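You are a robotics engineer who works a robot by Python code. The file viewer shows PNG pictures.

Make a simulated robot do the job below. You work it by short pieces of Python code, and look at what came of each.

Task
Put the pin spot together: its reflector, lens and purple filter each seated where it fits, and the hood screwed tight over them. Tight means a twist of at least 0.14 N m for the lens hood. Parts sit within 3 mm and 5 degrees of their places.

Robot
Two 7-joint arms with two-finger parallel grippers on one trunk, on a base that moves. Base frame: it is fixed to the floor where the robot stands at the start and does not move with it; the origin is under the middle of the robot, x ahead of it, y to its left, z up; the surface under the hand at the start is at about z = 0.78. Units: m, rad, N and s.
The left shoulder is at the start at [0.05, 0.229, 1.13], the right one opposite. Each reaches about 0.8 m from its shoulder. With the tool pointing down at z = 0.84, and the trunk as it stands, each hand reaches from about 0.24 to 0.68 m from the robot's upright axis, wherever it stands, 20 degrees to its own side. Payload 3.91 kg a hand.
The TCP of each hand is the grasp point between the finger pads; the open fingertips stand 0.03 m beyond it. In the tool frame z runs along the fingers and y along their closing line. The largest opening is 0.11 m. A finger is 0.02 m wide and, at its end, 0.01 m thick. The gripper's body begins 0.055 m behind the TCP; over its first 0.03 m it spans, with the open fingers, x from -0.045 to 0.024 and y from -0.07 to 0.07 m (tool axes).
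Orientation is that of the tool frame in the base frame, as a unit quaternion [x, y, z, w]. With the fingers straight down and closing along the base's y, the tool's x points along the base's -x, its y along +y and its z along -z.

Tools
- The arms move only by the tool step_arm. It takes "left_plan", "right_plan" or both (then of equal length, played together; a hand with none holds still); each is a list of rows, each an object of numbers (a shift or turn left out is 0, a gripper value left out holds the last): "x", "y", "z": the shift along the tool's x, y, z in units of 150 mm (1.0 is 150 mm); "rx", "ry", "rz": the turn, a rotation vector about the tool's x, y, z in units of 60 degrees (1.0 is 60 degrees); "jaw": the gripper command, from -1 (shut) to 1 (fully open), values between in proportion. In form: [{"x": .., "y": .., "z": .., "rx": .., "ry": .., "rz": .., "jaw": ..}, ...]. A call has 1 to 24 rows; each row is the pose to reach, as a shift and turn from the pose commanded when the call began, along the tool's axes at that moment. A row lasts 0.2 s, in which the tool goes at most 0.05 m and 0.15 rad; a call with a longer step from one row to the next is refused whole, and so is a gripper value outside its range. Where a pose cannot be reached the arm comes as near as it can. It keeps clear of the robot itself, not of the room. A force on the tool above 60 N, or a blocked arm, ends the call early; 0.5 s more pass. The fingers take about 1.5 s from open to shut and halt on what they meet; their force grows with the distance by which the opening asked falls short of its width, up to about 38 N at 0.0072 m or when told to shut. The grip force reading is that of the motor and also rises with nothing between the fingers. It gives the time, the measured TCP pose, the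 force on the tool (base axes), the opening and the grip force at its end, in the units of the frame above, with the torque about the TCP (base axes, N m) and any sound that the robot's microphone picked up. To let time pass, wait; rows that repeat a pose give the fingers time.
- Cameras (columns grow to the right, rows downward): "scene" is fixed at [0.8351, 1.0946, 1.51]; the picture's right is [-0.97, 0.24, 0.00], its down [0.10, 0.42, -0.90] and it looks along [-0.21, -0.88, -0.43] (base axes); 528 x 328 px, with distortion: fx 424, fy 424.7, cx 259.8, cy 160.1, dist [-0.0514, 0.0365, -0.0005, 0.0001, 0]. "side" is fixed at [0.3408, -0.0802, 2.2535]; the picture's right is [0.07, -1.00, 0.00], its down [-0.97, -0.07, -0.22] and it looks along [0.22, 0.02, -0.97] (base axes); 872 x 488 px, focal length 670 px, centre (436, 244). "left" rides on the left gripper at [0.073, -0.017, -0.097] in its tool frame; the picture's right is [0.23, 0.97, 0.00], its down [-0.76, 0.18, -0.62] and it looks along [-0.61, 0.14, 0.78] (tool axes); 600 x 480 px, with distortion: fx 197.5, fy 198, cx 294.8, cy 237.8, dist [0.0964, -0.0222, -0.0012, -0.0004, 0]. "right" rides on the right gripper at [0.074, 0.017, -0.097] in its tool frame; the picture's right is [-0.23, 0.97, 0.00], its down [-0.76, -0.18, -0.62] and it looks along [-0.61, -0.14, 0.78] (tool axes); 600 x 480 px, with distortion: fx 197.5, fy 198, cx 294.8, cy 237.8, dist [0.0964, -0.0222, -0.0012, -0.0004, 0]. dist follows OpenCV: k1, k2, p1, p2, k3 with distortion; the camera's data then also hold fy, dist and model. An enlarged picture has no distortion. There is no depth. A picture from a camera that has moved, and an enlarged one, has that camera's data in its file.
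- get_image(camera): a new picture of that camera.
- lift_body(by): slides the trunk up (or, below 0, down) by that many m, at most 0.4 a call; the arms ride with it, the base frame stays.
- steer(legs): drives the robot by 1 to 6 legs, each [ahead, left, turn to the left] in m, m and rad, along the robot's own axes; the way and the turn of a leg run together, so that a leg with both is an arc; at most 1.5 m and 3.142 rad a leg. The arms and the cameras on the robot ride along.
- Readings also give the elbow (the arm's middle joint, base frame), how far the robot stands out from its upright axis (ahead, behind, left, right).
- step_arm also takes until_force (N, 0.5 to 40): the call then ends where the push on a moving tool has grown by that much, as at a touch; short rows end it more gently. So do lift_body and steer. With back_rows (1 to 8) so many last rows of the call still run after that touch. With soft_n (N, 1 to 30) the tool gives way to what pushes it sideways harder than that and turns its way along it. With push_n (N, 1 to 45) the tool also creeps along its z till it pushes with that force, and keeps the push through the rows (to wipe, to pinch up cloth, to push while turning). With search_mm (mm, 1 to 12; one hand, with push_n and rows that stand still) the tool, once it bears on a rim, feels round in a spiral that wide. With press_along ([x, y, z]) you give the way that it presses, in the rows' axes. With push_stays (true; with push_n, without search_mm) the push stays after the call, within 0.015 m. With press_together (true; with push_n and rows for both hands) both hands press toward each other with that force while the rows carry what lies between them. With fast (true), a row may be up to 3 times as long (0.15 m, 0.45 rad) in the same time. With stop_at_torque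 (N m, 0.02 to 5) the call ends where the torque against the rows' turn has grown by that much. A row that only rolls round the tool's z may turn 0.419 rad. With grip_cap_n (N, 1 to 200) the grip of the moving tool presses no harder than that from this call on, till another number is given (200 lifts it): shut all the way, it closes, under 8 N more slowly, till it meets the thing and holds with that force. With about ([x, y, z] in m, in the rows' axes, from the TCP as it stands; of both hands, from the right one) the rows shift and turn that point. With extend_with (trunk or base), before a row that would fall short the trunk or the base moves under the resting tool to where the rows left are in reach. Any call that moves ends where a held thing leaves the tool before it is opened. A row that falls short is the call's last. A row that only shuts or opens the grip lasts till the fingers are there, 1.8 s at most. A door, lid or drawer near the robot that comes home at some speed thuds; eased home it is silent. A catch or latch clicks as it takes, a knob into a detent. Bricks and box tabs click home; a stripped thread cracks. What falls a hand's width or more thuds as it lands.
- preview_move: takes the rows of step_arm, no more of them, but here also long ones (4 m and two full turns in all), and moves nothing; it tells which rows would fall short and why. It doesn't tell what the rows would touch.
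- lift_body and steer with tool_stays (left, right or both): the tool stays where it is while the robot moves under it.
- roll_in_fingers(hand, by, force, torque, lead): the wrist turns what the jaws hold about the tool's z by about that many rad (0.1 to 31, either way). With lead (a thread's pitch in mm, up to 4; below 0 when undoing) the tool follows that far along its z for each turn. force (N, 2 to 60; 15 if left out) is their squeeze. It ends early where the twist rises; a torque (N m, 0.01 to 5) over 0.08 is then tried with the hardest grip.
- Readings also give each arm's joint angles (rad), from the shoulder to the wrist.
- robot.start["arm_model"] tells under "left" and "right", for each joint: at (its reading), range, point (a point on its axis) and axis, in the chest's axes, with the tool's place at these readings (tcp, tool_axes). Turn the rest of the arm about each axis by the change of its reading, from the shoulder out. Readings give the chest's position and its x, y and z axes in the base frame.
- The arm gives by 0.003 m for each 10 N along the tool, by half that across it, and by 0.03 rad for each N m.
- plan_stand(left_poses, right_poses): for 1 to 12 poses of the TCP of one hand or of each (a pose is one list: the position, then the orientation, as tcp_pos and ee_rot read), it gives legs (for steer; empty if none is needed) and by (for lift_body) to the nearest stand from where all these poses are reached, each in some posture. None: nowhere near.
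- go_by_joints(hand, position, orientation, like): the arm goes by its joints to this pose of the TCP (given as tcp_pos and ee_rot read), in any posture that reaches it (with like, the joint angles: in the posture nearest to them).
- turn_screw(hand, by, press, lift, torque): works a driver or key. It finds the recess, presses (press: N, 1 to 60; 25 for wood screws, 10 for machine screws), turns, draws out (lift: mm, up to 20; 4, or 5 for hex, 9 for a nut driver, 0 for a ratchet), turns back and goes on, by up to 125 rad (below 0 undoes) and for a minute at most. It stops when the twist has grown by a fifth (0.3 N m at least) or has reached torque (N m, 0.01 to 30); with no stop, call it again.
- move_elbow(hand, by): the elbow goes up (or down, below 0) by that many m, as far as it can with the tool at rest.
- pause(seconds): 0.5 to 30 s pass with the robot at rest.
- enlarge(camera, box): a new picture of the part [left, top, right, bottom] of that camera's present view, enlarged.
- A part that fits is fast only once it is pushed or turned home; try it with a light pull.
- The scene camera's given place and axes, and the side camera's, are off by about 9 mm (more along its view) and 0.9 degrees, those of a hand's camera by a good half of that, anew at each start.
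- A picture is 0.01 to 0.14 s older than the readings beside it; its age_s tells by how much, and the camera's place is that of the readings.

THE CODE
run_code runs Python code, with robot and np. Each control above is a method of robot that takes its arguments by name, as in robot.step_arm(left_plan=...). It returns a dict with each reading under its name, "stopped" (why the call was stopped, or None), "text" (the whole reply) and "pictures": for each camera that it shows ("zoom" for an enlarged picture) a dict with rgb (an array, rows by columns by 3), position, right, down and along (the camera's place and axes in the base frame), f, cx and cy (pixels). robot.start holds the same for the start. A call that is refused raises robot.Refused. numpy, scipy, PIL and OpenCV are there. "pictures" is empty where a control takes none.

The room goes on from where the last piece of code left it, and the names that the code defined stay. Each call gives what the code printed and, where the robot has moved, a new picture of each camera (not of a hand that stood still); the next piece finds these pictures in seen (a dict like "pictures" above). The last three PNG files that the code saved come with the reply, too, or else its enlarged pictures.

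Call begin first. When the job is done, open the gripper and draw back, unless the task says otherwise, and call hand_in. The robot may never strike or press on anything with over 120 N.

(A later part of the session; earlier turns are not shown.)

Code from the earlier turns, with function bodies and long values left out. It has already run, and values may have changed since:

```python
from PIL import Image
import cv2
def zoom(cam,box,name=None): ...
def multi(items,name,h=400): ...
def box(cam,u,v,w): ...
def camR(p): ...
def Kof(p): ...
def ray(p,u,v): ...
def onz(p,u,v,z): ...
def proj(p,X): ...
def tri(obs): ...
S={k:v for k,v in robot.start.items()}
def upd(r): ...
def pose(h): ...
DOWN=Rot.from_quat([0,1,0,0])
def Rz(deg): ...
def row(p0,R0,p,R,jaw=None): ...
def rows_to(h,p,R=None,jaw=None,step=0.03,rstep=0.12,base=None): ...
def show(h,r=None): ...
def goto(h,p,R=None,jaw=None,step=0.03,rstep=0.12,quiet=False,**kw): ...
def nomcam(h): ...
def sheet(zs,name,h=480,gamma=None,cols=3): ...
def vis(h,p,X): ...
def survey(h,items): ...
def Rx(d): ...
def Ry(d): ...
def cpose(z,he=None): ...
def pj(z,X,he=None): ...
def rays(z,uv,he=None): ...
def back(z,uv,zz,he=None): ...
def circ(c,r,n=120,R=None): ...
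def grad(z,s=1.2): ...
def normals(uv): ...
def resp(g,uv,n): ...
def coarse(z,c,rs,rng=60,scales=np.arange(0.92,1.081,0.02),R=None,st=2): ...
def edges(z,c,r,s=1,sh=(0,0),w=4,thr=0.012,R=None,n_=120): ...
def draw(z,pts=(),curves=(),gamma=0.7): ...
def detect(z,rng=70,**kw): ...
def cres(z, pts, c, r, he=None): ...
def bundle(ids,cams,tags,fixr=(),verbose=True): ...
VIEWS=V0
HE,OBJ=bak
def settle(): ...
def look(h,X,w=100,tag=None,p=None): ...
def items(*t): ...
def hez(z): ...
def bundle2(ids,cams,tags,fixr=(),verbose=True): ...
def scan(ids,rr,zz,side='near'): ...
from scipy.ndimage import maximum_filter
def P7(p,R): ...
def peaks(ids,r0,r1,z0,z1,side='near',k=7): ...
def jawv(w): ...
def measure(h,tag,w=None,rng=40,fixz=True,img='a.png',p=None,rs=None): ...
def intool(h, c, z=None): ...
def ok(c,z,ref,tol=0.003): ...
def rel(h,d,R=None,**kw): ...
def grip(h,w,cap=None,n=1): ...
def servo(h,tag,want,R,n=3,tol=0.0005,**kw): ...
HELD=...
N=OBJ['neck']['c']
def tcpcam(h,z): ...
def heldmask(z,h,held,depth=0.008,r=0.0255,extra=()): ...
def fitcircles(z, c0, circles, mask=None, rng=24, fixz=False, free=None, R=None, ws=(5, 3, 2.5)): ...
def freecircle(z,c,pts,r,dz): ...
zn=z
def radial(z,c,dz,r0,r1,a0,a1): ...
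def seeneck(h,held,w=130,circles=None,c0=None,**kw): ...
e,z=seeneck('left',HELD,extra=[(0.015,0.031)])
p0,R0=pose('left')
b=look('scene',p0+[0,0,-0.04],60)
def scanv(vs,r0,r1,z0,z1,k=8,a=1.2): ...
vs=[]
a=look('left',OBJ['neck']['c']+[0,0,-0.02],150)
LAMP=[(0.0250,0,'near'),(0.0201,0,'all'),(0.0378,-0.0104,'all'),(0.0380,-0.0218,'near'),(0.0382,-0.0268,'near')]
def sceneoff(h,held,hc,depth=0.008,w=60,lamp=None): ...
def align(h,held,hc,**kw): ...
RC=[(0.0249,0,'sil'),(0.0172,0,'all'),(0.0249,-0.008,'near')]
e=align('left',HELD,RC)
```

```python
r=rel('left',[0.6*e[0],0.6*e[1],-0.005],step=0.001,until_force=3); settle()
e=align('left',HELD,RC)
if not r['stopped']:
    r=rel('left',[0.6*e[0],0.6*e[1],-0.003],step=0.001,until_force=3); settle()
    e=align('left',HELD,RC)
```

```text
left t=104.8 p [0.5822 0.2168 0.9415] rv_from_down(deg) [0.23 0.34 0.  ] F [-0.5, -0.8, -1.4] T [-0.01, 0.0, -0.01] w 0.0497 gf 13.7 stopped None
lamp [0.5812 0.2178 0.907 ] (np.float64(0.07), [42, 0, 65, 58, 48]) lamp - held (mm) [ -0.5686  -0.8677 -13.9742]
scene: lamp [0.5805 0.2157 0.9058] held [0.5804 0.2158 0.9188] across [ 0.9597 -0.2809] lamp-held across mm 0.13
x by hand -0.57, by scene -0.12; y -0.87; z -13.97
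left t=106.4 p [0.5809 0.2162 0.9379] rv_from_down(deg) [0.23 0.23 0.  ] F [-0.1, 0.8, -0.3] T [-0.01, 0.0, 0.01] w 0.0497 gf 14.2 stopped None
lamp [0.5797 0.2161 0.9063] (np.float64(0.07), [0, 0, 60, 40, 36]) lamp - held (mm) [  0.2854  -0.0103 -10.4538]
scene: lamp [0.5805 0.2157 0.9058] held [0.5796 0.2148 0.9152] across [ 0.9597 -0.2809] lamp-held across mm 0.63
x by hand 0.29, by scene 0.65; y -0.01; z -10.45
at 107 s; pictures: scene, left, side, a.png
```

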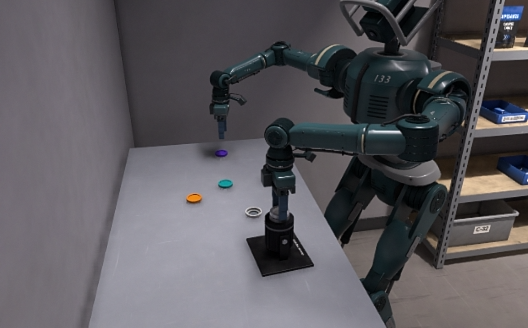

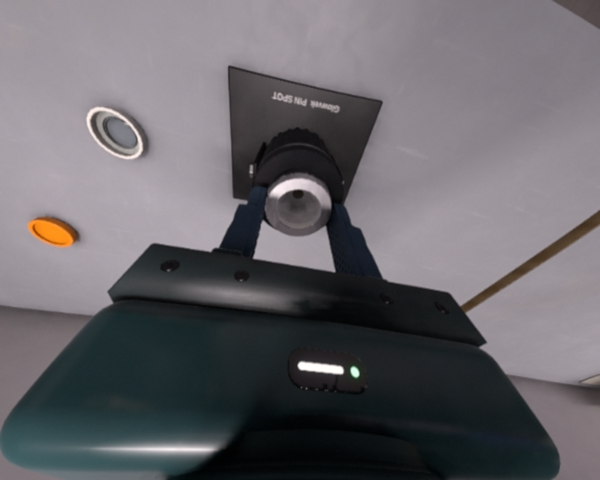

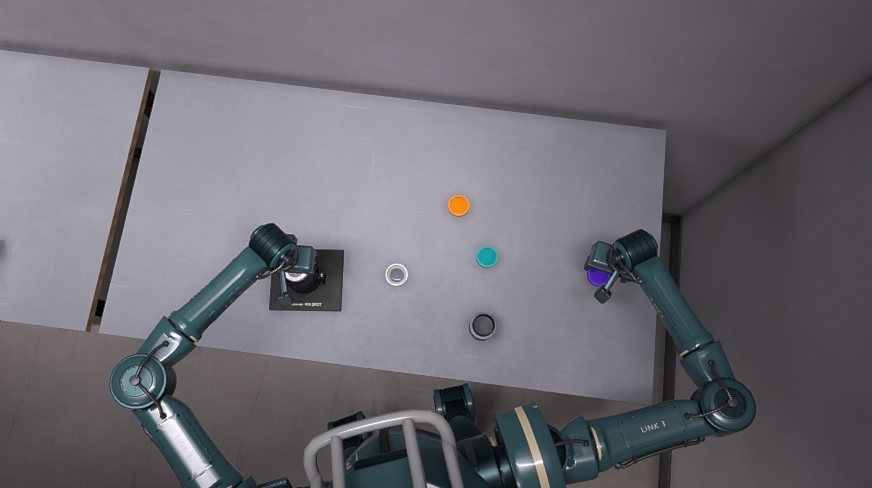

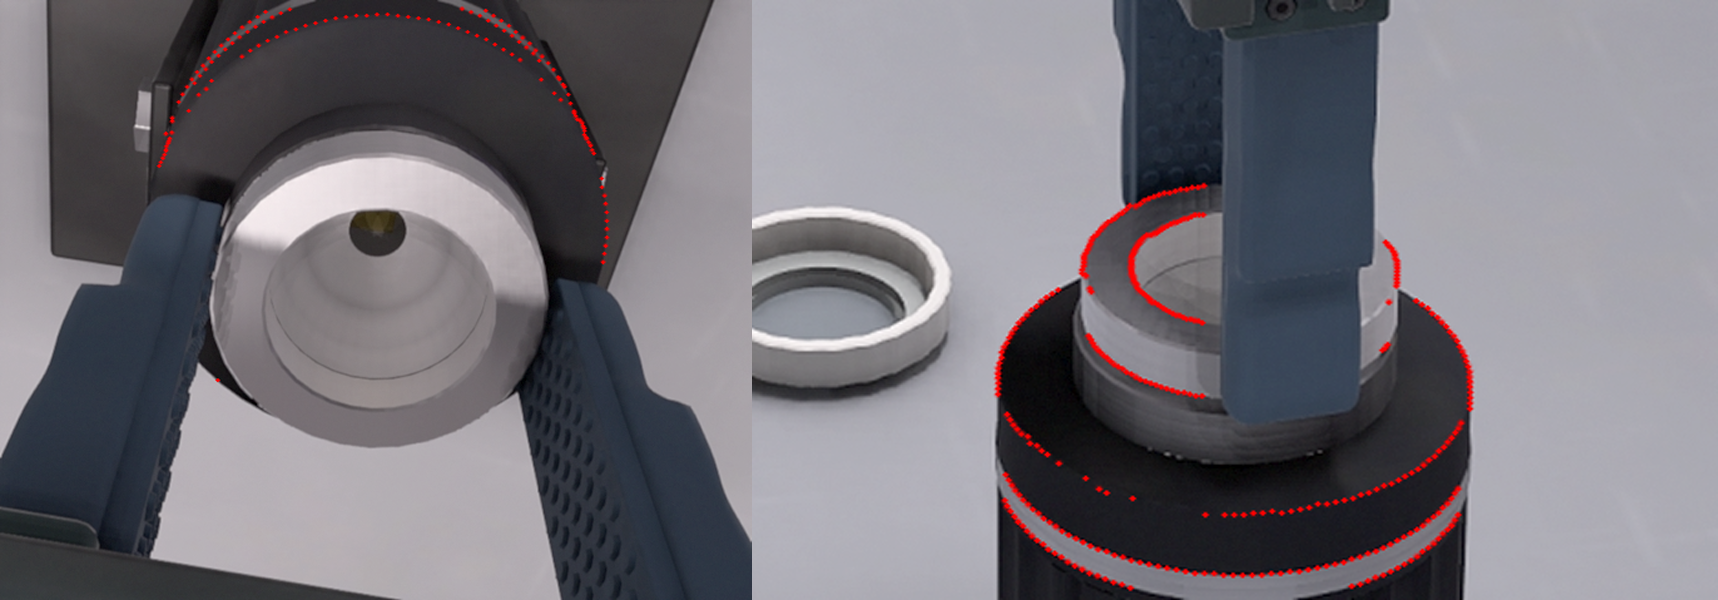

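```python
r=rel('left',[0.6*e[0],0.6*e[1],-0.005],step=0.0005,until_force=3); settle(); show('left')
e=align('left',HELD,RC)
```

```text
left t=109.3 p [0.5816 0.217  0.936 ] rv_from_down(deg) [0.11 0.34 0.  ] F [0.2, -1.3, 1.2] T [0.01, -0.03, -0.01] w 0.0497 gf 14.3 stopped stopped in row 9 (left hand): the force on the tool changed by as much as was asked; the commanded pose now lies on the row's line, as far along as the tool got
left t=109.8 p [0.5816 0.217  0.936 ] rv_from_down(deg) [0.23 0.34 0.  ] F [-1.2, -0.3, 1.6] T [0.0, -0.02, 0.01] w 0.0497 gf 14.2 stopped None
lamp [0.5804 0.2156 0.9066] (np.float64(0.08), [0, 0, 66, 42, 39]) lamp - held (mm) [-0.5501  0.0603 -8.9783]
scene: lamp [0.5806 0.216  0.9058] held [0.5801 0.2139 0.9133] across [ 0.9597 -0.2809] lamp-held across mm -0.14
x by hand -0.55, by scene -0.13; y 0.06; z -8.98
at 110 s; pictures: scene, side, a.png
```

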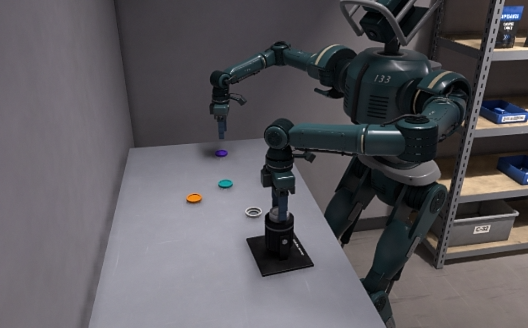

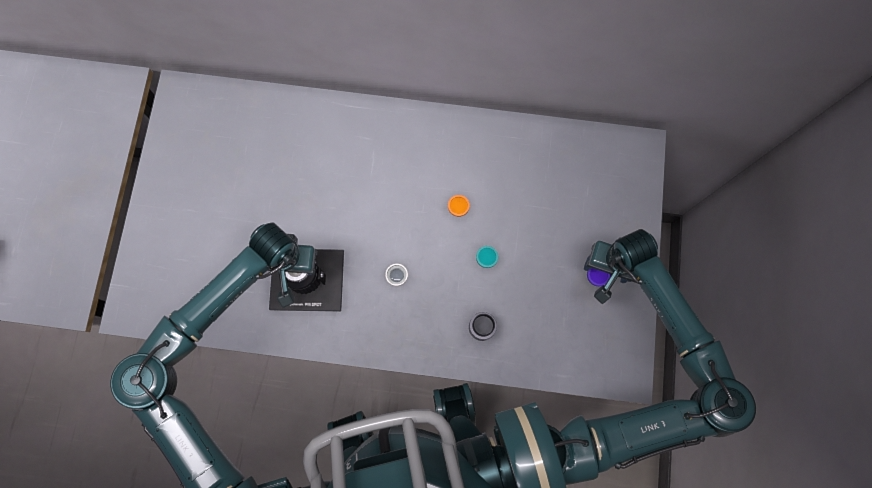

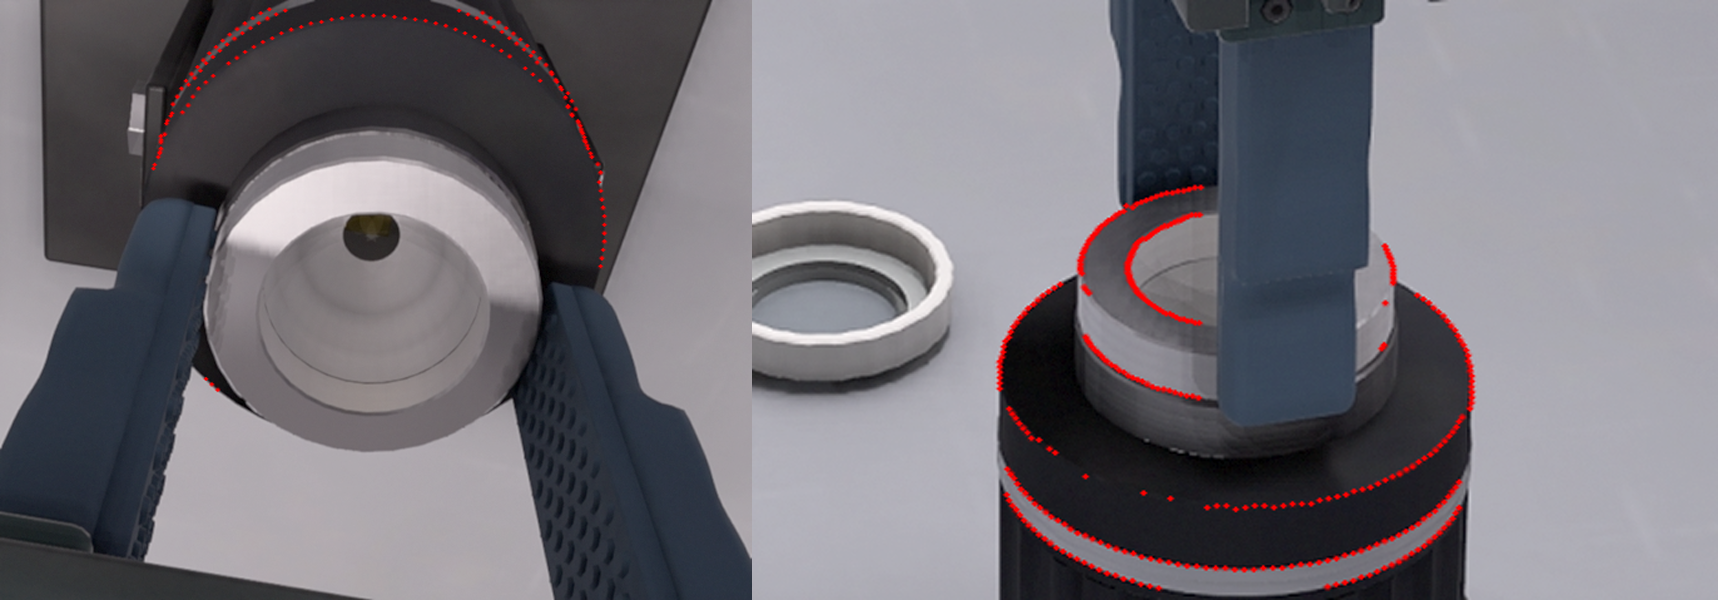

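```python
grip('left',0.07)
rel('left',[0,0,0.035],step=0.007); settle()
def corr(cam):
    p=nomcam(cam); p2=dict(p);p2['cam']=cam; oo,RR=cpose(p2); p2['position']=oo; p2['right'],p2['down'],p2['along']=RR.T; return p2
def stackcheck(cam,circles,top,w=130):
    N=OBJ['neck']['c']; z=look(cam,N+[0,0,top/2-0.004],w,'neck',corr(cam))
    m=np.zeros(z['rgb'].shape[:2],np.uint8) if cam in('scene','side') else heldmask(z,cam,None)
    m1=m.copy(); cv2.fillConvexPoly(m1,cv2.convexHull(np.round(pj(z,np.vstack([circ(N+[0,0,top],0.0265),circ(N,0.0265)]))).astype(np.int32)),1)
    fz=cam in('scene','side')
    c1=fitcircles(z,N,LAMP[2:],m1,fixz=fz); a=z['cp']
    c2=fitcircles(z,c1+[0,0,top],circles,m,rng=12,fixz=fz); z['im']=draw(z,a+z['cp'])
    print(cam,'lamp',c1,'part-lamp mm',(c2-c1)*1000,z['fit']); return z,c2-c1
a,d=stackcheck('left',RC,0.008)
goto('left',[0.60,0.12,0.99],DOWN,step=0.02)
goto('left',[0.605,0.017,0.88],DOWN,jaw=jawv(0.075),step=0.02); settle()
b,d=stackcheck('scene',RC,0.008,50)
sheet([a['im'],b['rgb']],'a.png',h=600)
```

```text
left t=110.6 p [0.5816 0.2169 0.936 ] rv_from_down(deg) [0.23 0.34 0.  ] F [-0.4, -0.7, -0.1] T [0.01, 0.02, 0.02] w 0.0698 gf 0.0 stopped None
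left t=112.3 p [0.5827 0.217  0.9722] rv_from_down(deg) [0.11 0.34 0.  ] F [-0.6, -0.3, -0.3] T [-0.01, 0.01, 0.03] w 0.0698 gf 0.1 stopped None
left lamp [0.5813 0.216  0.907 ] part-lamp mm [-0.7215 -0.2868 10.5103] (np.float64(0.19), [98, 155, 57])
left t=114.3 p [0.5986 0.1196 0.9907] rv_from_down(deg) [-0.34 -0.11 -0.11] F [-0.3, 0.5, 0.2] T [-0.01, 0.0, 0.0] w 0.0698 gf 0.1 stopped None
left t=116.4 p [0.6041 0.0172 0.8797] rv_from_down(deg) [0.23 0.11 0.  ] F [1.1, 0.0, 0.2] T [0.02, -0.03, 0.01] w 0.0747 gf 0.1 stopped None
scene lamp [0.5806 0.2158 0.9058] part-lamp mm [-0.3187 -1.0713  8.    ] (np.float64(0.2), [68, 160, 54])
at 117 s; pictures: scene, left, side, a.png
```

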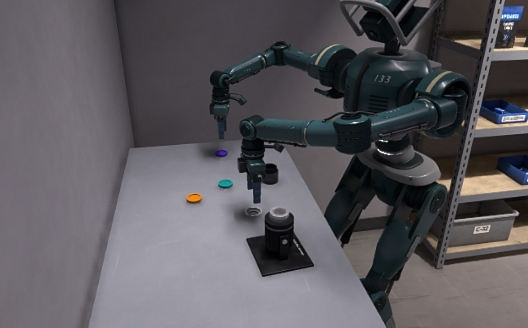

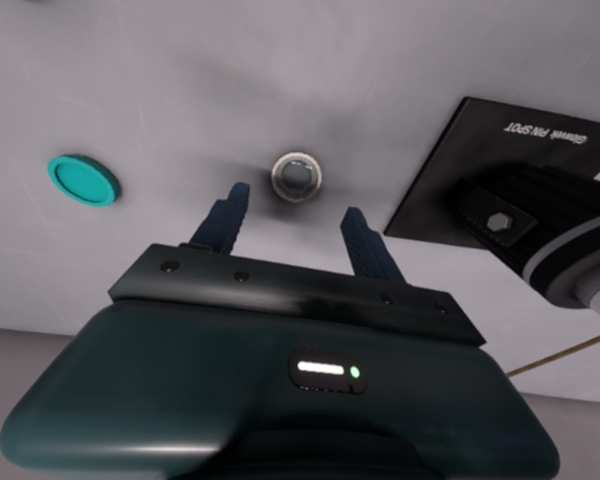

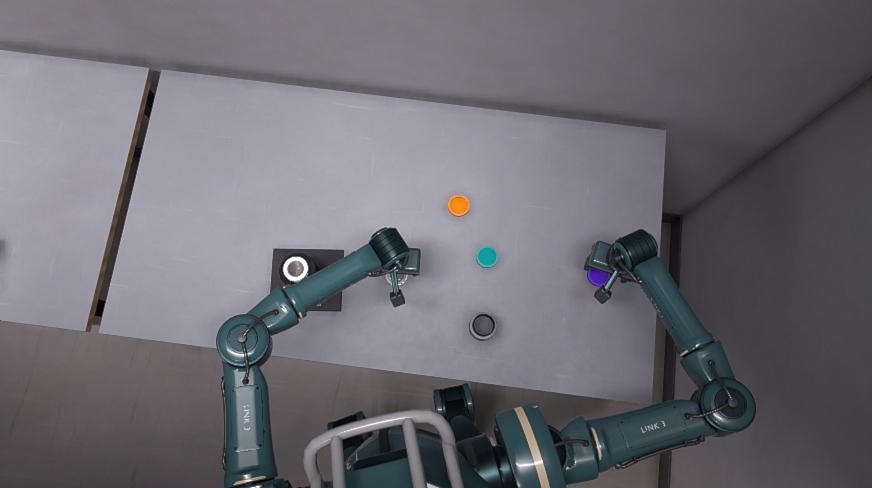

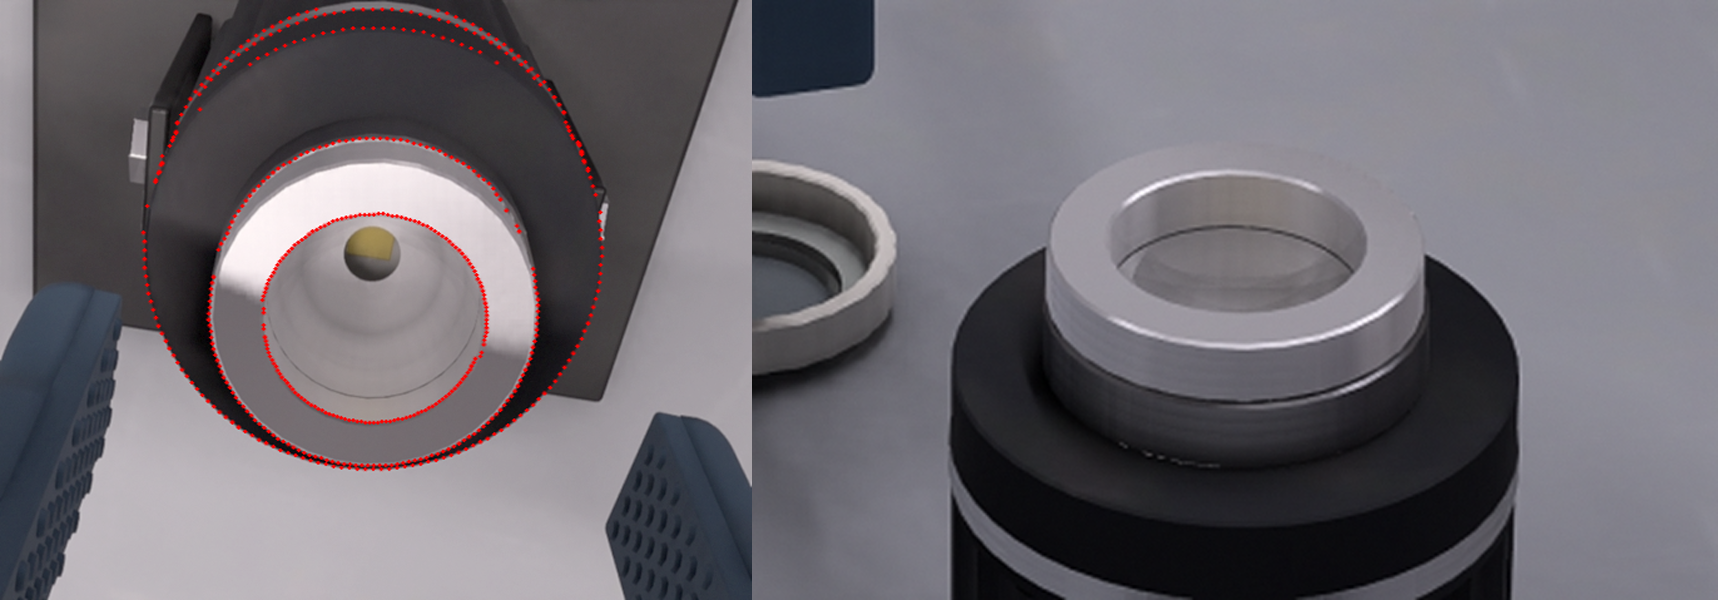

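```python
c=OBJ['lens']['c']
c2,z=measure('left','lens',fixz=False)
if ok(c2,z,c,0.004):
    goto('left',[c[0],c[1],0.835],DOWN,step=0.012,until_force=4); settle()
    t=servo('left','lens',[0,0,0.0233],DOWN,n=4,tol=0.0006)
    print(t)
```

```text
lens by left [0.6049 0.017  0.7939] d(mm) [-0.1715  0.256   0.7456] res 0.11 235
left t=119.0 p [0.6057 0.017  0.8353] rv_from_down(deg) [ 0.11  0.23 -0.11] F [-0.3, 0.6, -0.3] T [-0.03, -0.04, -0.02] w 0.0747 gf 0.1 stopped None
lens by left [0.6043 0.0169 0.7926] d(mm) [-0.7405  0.1258 -0.5274] res 0.11 237
 in tool [ 0.4649 -0.4073 42.6321]
left t=120.7 p [0.6063 0.0176 0.8148] rv_from_down(deg) [0.23 0.11 0.  ] F [0.5, 0.0, 0.4] T [-0.04, -0.04, 0.01] w 0.0747 gf 0.1 stopped None
lens by left [0.6048 0.0164 0.7925] d(mm) [-0.3366 -0.3819 -0.6843] res 0.1 234
 in tool [ 0.7679 -0.3966 22.5231]
left t=121.7 p [0.6052 0.0162 0.8158] rv_from_down(deg) [-0.46 -0.34 -0.11] F [0.0, -0.6, -0.8] T [0.0, -0.02, -0.01] w 0.0747 gf 0.0 stopped None
lens by left [0.606  0.0173 0.793 ] d(mm) [ 0.8859  0.5902 -0.1754] res 0.1 230
 in tool [-0.3936  0.4388 23.6107]
[-0.0004  0.0004  0.0236]
at 122 s; pictures: scene, left, side, a.png
```

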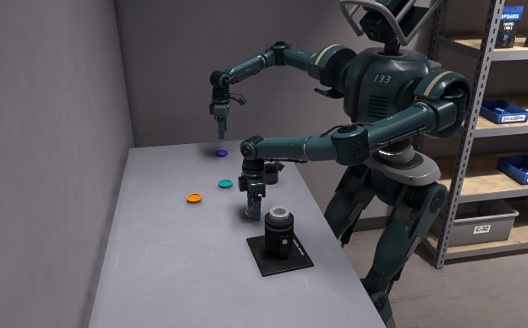

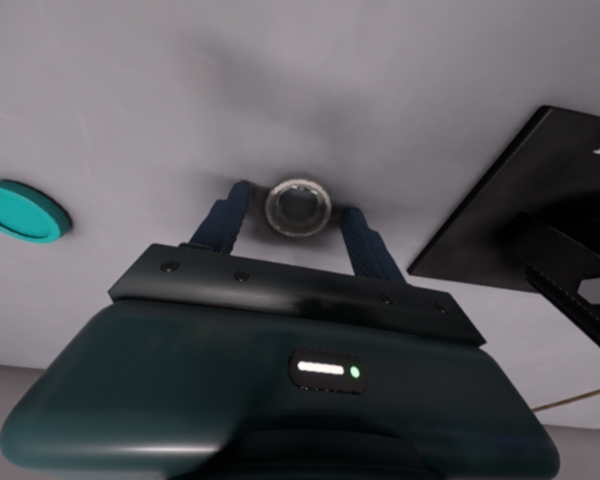

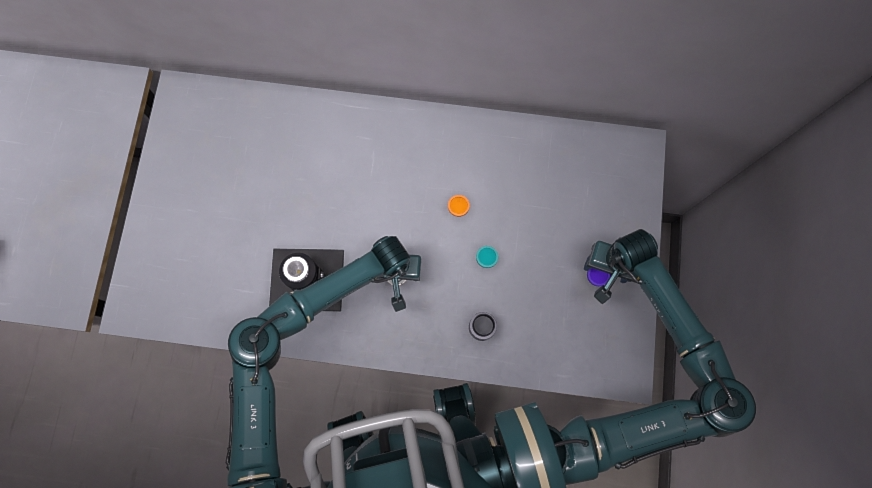

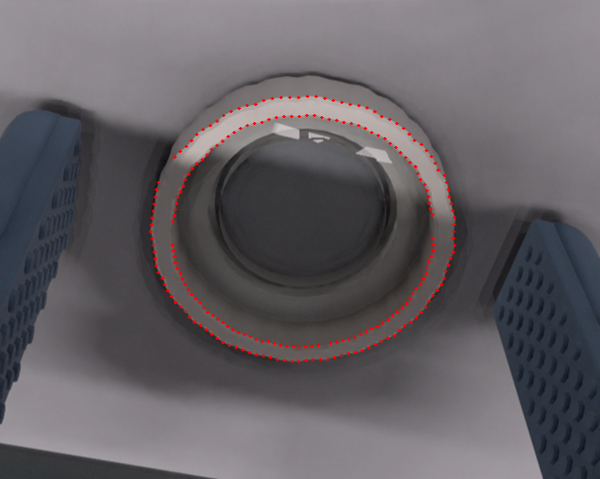

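```python
grip('left',0,cap=15); settle()
c2,z=measure('left','lens',fixz=False); HELD=intool('left',c2,z); print(HELD*1000)
rel('left',[0,0,0.02],DOWN,step=0.007)
goto('left',[0.58,0.03,1.0],DOWN,step=0.025)
goto('left',[0.56,0.10,1.12],Rx(35)*DOWN,step=0.025,rstep=0.1); settle()
p0,R0=pose('left'); zl=look('scene',p0+R0.apply(HELD+[0,0,0.005]),50,'x',corr('scene'))
Image.fromarray(cv2.resize(draw(zl,gamma=0.6),None,fx=2,fy=2,interpolation=cv2.INTER_CUBIC)).save('a.png')
```

```text
left t=124.0 p [0.6037 0.0156 0.8161] rv_from_down(deg) [-0.34 -0.34  0.  ] F [-0.4, 0.1, 1.0] T [0.0, -0.03, -0.03] w 0.0493 gf 14.5 stopped None
lens by left [0.6059 0.0172 0.7931] d(mm) [ 0.8577  0.404  -0.0776] res 0.12 217
[-0.2656  0.0965 23.5225]
left t=125.5 p [0.6046 0.0181 0.8364] rv_from_down(deg) [ 0.23  0.   -0.23] F [-0.5, -0.1, -0.2] T [0.01, 0.0, -0.01] w 0.0493 gf 14.8 stopped None
left t=127.4 p [0.5797 0.0289 0.9998] rv_from_down(deg) [-0.46  0.    0.34] F [-0.4, -0.1, 0.1] T [0.01, 0.04, -0.03] w 0.0493 gf 14.4 stopped None
left t=129.3 p [0.5608 0.0993 1.1212] rv_from_down(deg) [35.17  0.12  0.23] F [0.0, 0.9, -0.3] T [0.0, 0.0, -0.03] w 0.0493 gf 14.5 stopped None
at 130 s; pictures: scene, left, side, a.png
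```

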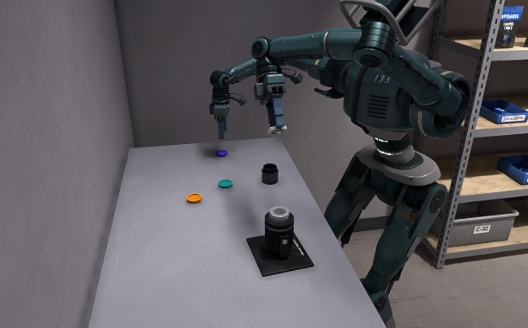

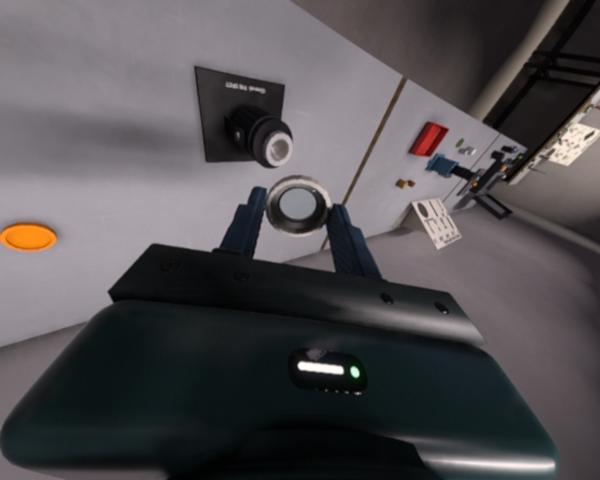

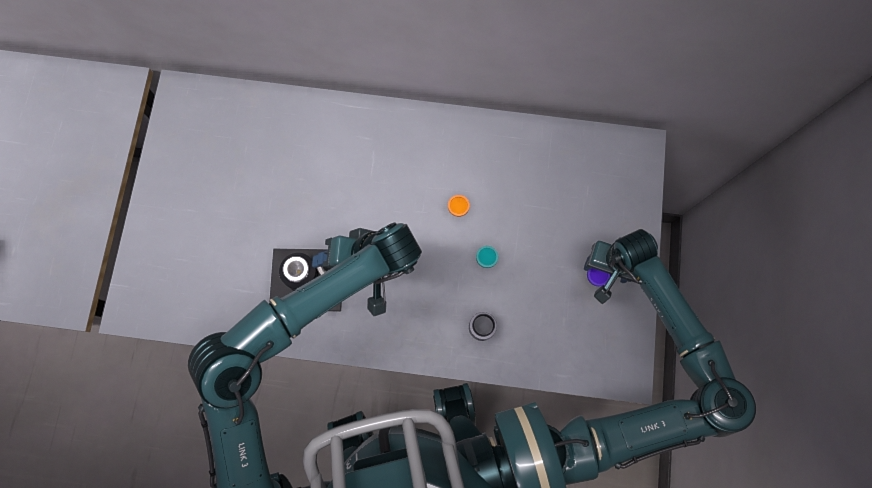

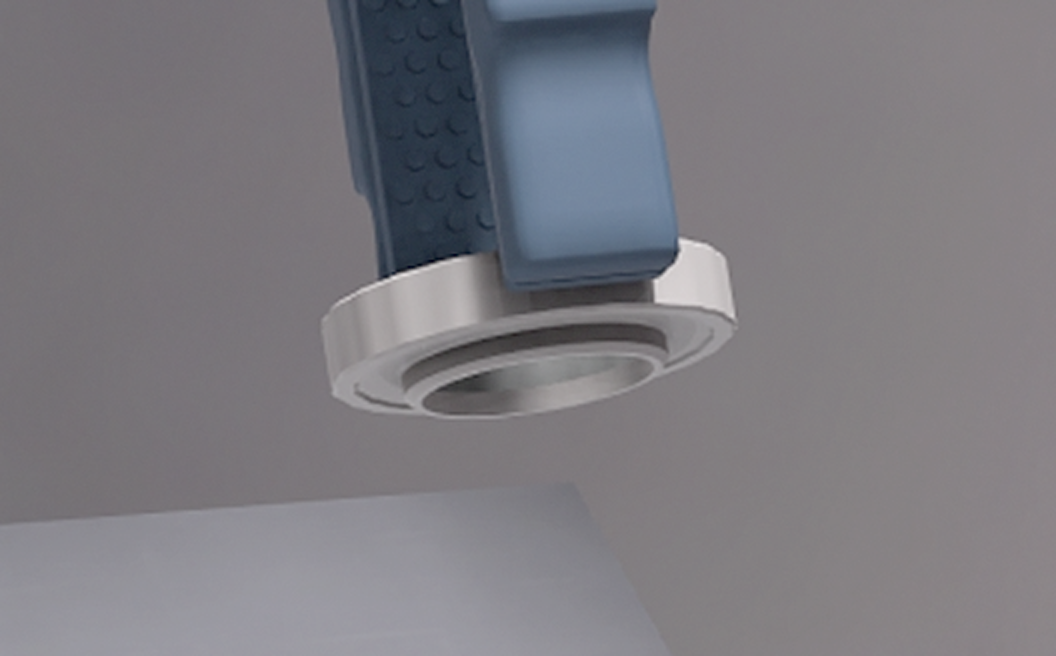

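```python
a,d=stackcheck('side',RC,0.0084,70)
goto('left',[0.57,0.14,1.04],DOWN,step=0.025,rstep=0.1)
goto('left',[N[0],N[1],0.975],DOWN,step=0.02); settle()
LC=[(0.0250,0,'all'),(0.0218,0,'all')]
def reheld(h,held,circles,w=110):
    pt,Rt=pose(h); z=look(h,pt+Rt.apply(held),w,'held',corr(h)); pt,Rt=tcpcam(h,z)
    c=fitcircles(z,pt+Rt.apply(held),circles,heldmask(z,h,None),rng=12); t=intool(h,c,z); print('held',t*1000,z['fit']); return t,z
t,z=reheld('left',HELD,LC)
LAMP_N=LAMP; LAMP=LAMP_N[2:]
e=align('left',HELD,LC,depth=0.009)
Image.fromarray(a['im']).save('b.png')
```

```text
side lamp [0.5808 0.2162 0.9058] part-lamp mm [0.1683 0.0194 8.4   ] (np.float64(0.17), [93, 160, 37])
left t=131.6 p [0.5695 0.1417 1.0394] rv_from_down(deg) [-0.11  0.11 -0.23] F [-0.4, 0.1, -1.6] T [0.03, -0.01, 0.01] w 0.0493 gf 14.3 stopped None
left t=132.9 p [0.5814 0.2158 0.9746] rv_from_down(deg) [ 0.    0.11 -0.23] F [-0.4, -0.5, -1.1] T [0.02, -0.01, 0.0] w 0.0493 gf 14.7 stopped None
held [-0.5326  0.2048 24.1653] (np.float64(0.1), [108, 130])
lamp [0.5806 0.2157 0.9069] (np.float64(0.06), [74, 58, 56]) lamp - held (mm) [ -0.7763   0.4894 -44.6338]
scene: lamp [0.5805 0.2157 0.9058] held [0.5815 0.2163 0.9514] across [ 0.9597 -0.2809] lamp-held across mm -0.78
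x by hand -0.78, by scene -0.67; y 0.49; z -44.63
at 133 s; pictures: scene, left, side, a.png, b.png
```

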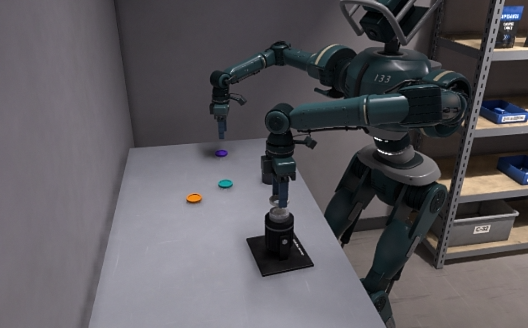

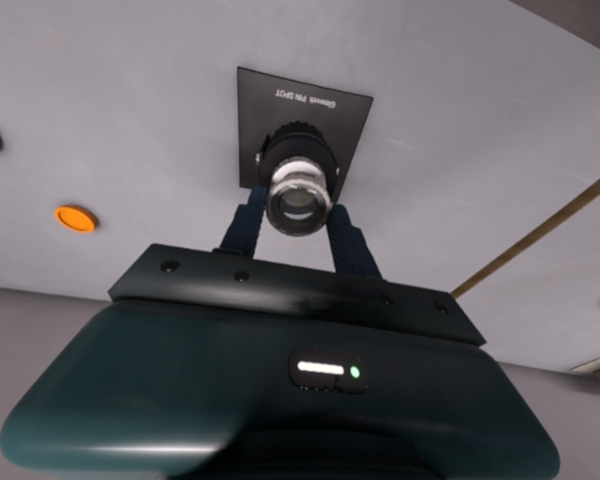

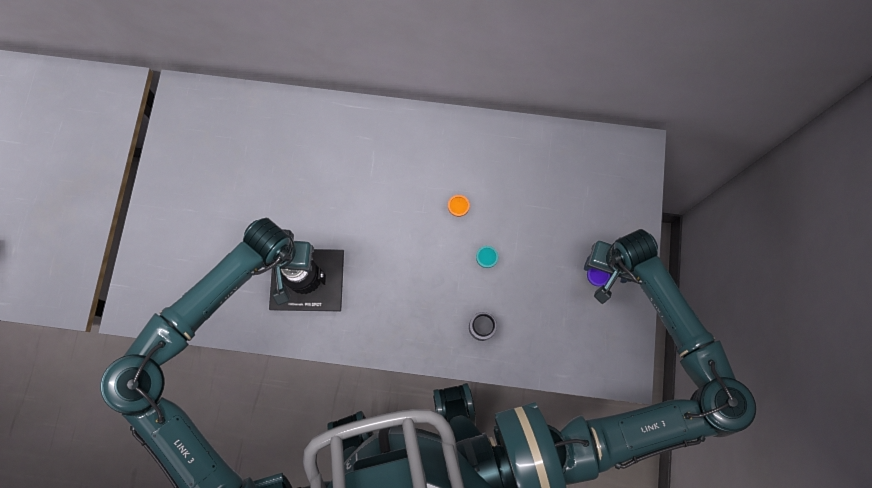

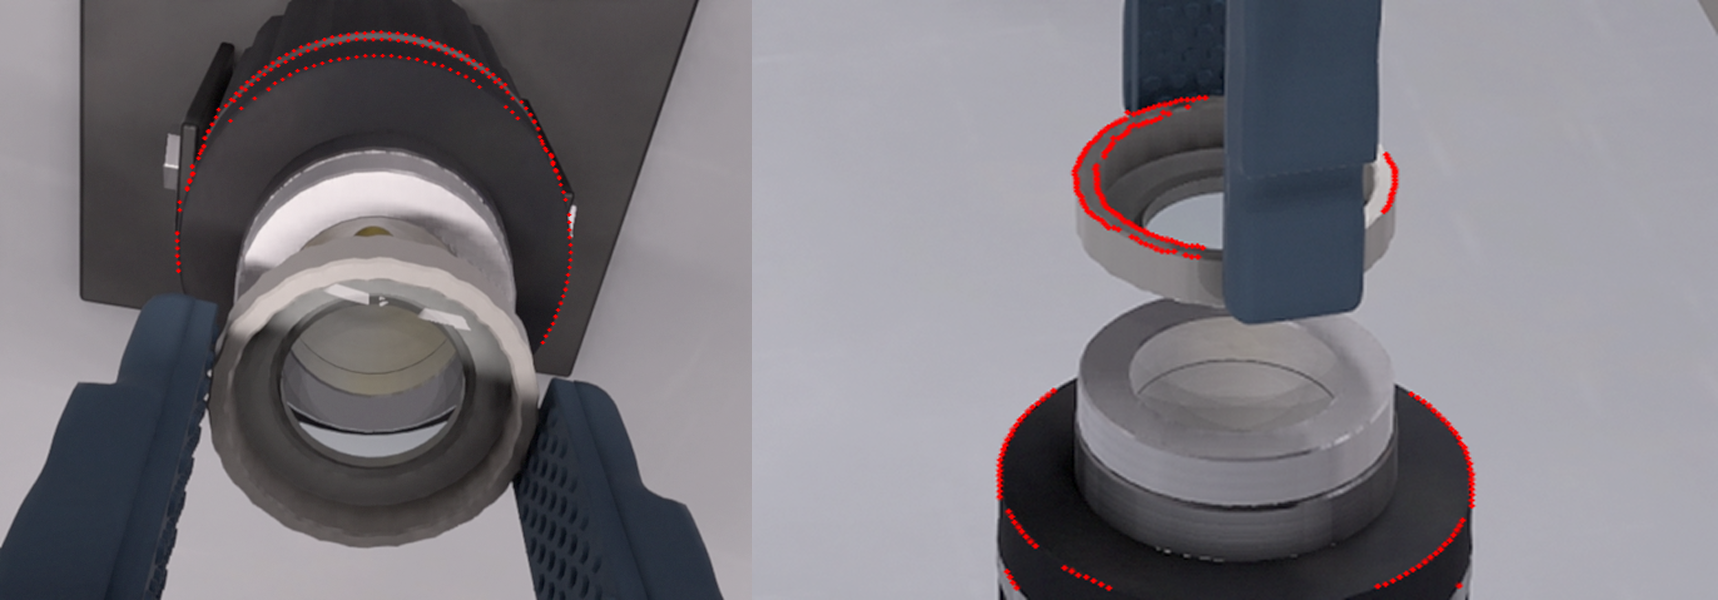

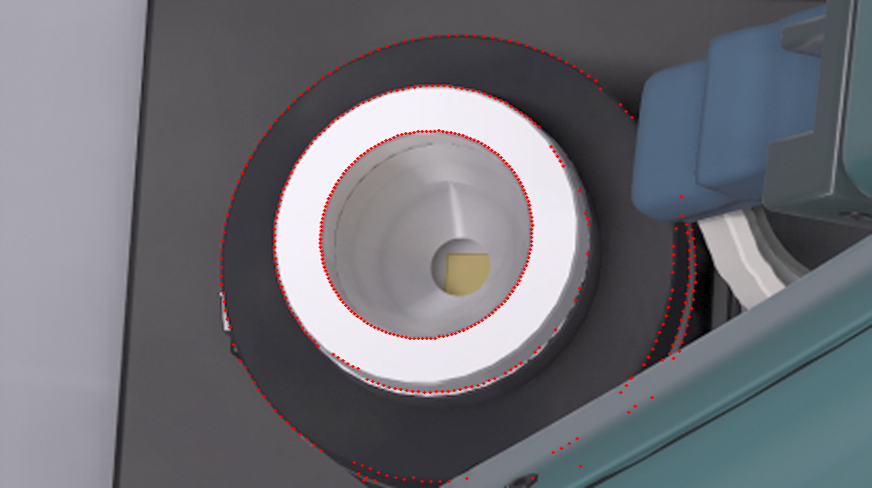

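```python
def approach(h,held,hc,zt,tol=0.00045,n=6,off=(0,0),**kw):
    e=align(h,held,hc,**kw)
    for k in range(n):
        d=e+np.r_[off,0]; dz=e[2]+zt
        if np.hypot(*d[:2])<tol and abs(dz)<0.0012: break
        r=rel(h,[0.7*d[0],0.7*d[1],dz if abs(dz)>0.0008 else 0],step=0.003,until_force=3); settle()
        e=align(h,held,hc,**kw)
        if r['stopped']: break
    return e
e=approach('left',HELD,LC,0.0235,depth=0.009)
```

```text
lamp [0.5806 0.2158 0.9069] (np.float64(0.06), [71, 58, 56]) lamp - held (mm) [ -0.768    0.4958 -44.6869]
scene: lamp [0.5805 0.2156 0.9058] held [0.5815 0.2163 0.9514] across [ 0.9597 -0.2809] lamp-held across mm -0.78
x by hand -0.77, by scene -0.67; y 0.50; z -44.69
left t=135.5 p [0.5791 0.2154 0.955 ] rv_from_down(deg) [ 0.11  0.11 -0.11] F [-0.1, 0.3, 0.3] T [-0.02, 0.01, 0.01] w 0.0493 gf 13.9 stopped None
lamp [0.5789 0.217  0.9056] (np.float64(0.07), [64, 51, 46]) lamp - held (mm) [ -0.0478   0.5724 -24.4818]
scene: lamp [0.5806 0.2158 0.9058] held [0.5808 0.2162 0.9314] across [ 0.9597 -0.2809] lamp-held across mm -0.12
x by hand -0.05, by scene 0.05; y 0.57; z -24.48
left t=136.5 p [0.5787 0.2156 0.9533] rv_from_down(deg) [ 0.    0.11 -0.11] F [0.1, -0.2, -0.8] T [0.0, 0.01, -0.01] w 0.0493 gf 14.8 stopped None
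lamp [0.58   0.2171 0.9068] (np.float64(0.05), [62, 57, 62]) lamp - held (mm) [  1.1825   0.3837 -24.1996]
scene: lamp [0.5806 0.2158 0.9058] held [0.5795 0.2155 0.9297] across [ 0.9597 -0.2809] lamp-held across mm 0.94
x by hand 1.18, by scene 1.10; y 0.38; z -24.20
left t=137.5 p [0.5802 0.217  0.9524] rv_from_down(deg) [ 0.    0.11 -0.11] F [-0.4, 1.2, 1.0] T [0.01, 0.05, -0.02] w 0.0493 gf 14.7 stopped None
lamp [0.5798 0.2175 0.9069] (np.float64(0.05), [61, 57, 56]) lamp - held (mm) [ -0.186   -0.2373 -23.8765]
scene: lamp [0.5806 0.2158 0.9058] held [0.5804 0.2149 0.9288] across [ 0.9597 -0.2809] lamp-held across mm -0.11
x by hand -0.19, by scene -0.18; y -0.24; z -23.88
at 138 s; pictures: scene, left, side, a.png
```

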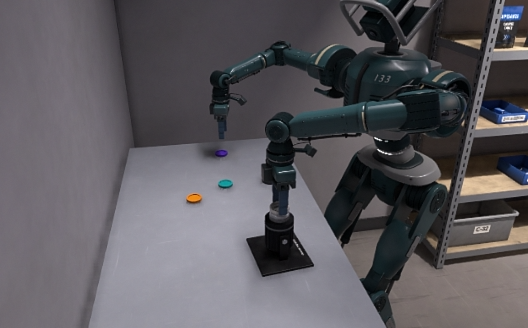

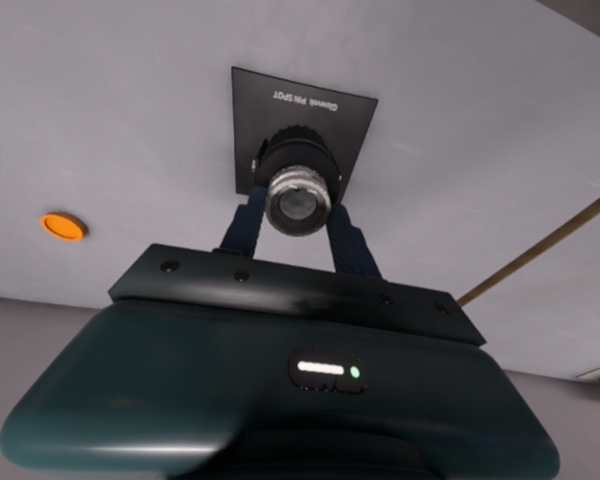

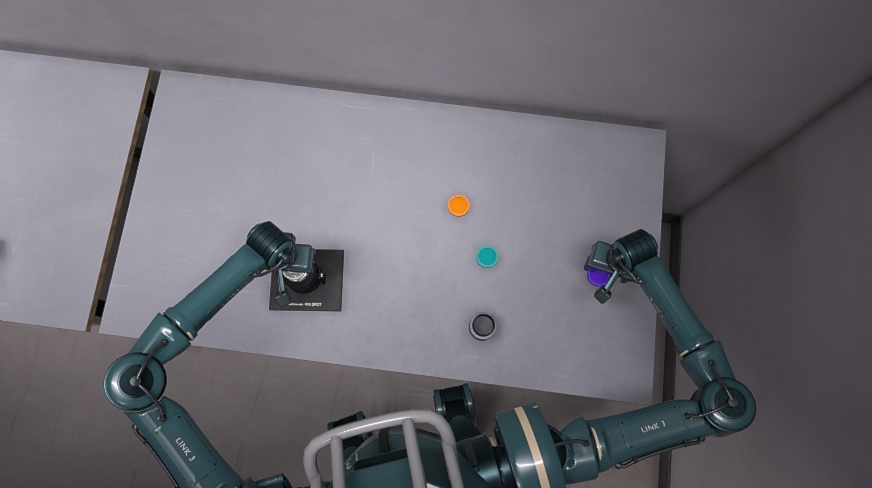

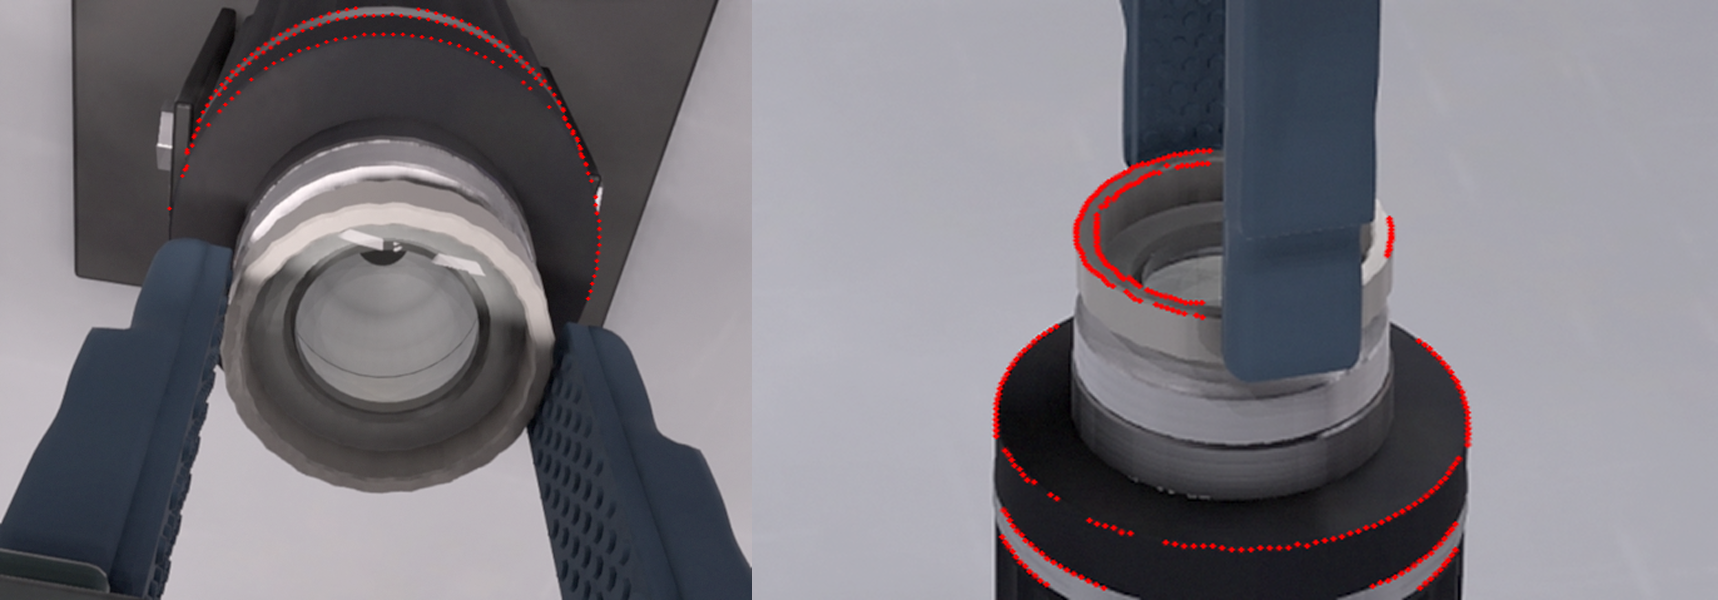

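```python
r=rel('left',[0,0,-0.0095],step=0.0005,until_force=3); settle(); show('left')
e=align('left',HELD,LC,depth=0.009)
```

```text
left t=142.0 p [0.5795 0.2159 0.9479] rv_from_down(deg) [ 0.    0.11 -0.11] F [0.4, -0.2, 0.5] T [0.01, -0.01, 0.01] w 0.0493 gf 13.8 stopped stopped in row 17 (left hand): the force on the tool changed by as much as was asked; the commanded pose now lies on the row's line, as far along as the tool got
left t=142.5 p [0.5796 0.2159 0.9479] rv_from_down(deg) [ 0.    0.11 -0.11] F [0.0, 0.2, 0.5] T [0.01, -0.03, 0.02] w 0.0493 gf 14.9 stopped None
lamp [0.5805 0.2162 0.9055] (np.float64(0.06), [60, 49, 45]) lamp - held (mm) [ -0.1124   0.5951 -18.087 ]
scene: lamp [0.5806 0.2159 0.9058] held [0.5811 0.2165 0.9244] across [ 0.9597 -0.2809] lamp-held across mm -0.28
x by hand -0.11, by scene -0.12; y 0.60; z -18.09
at 143 s; pictures: scene, left, side, a.png
```

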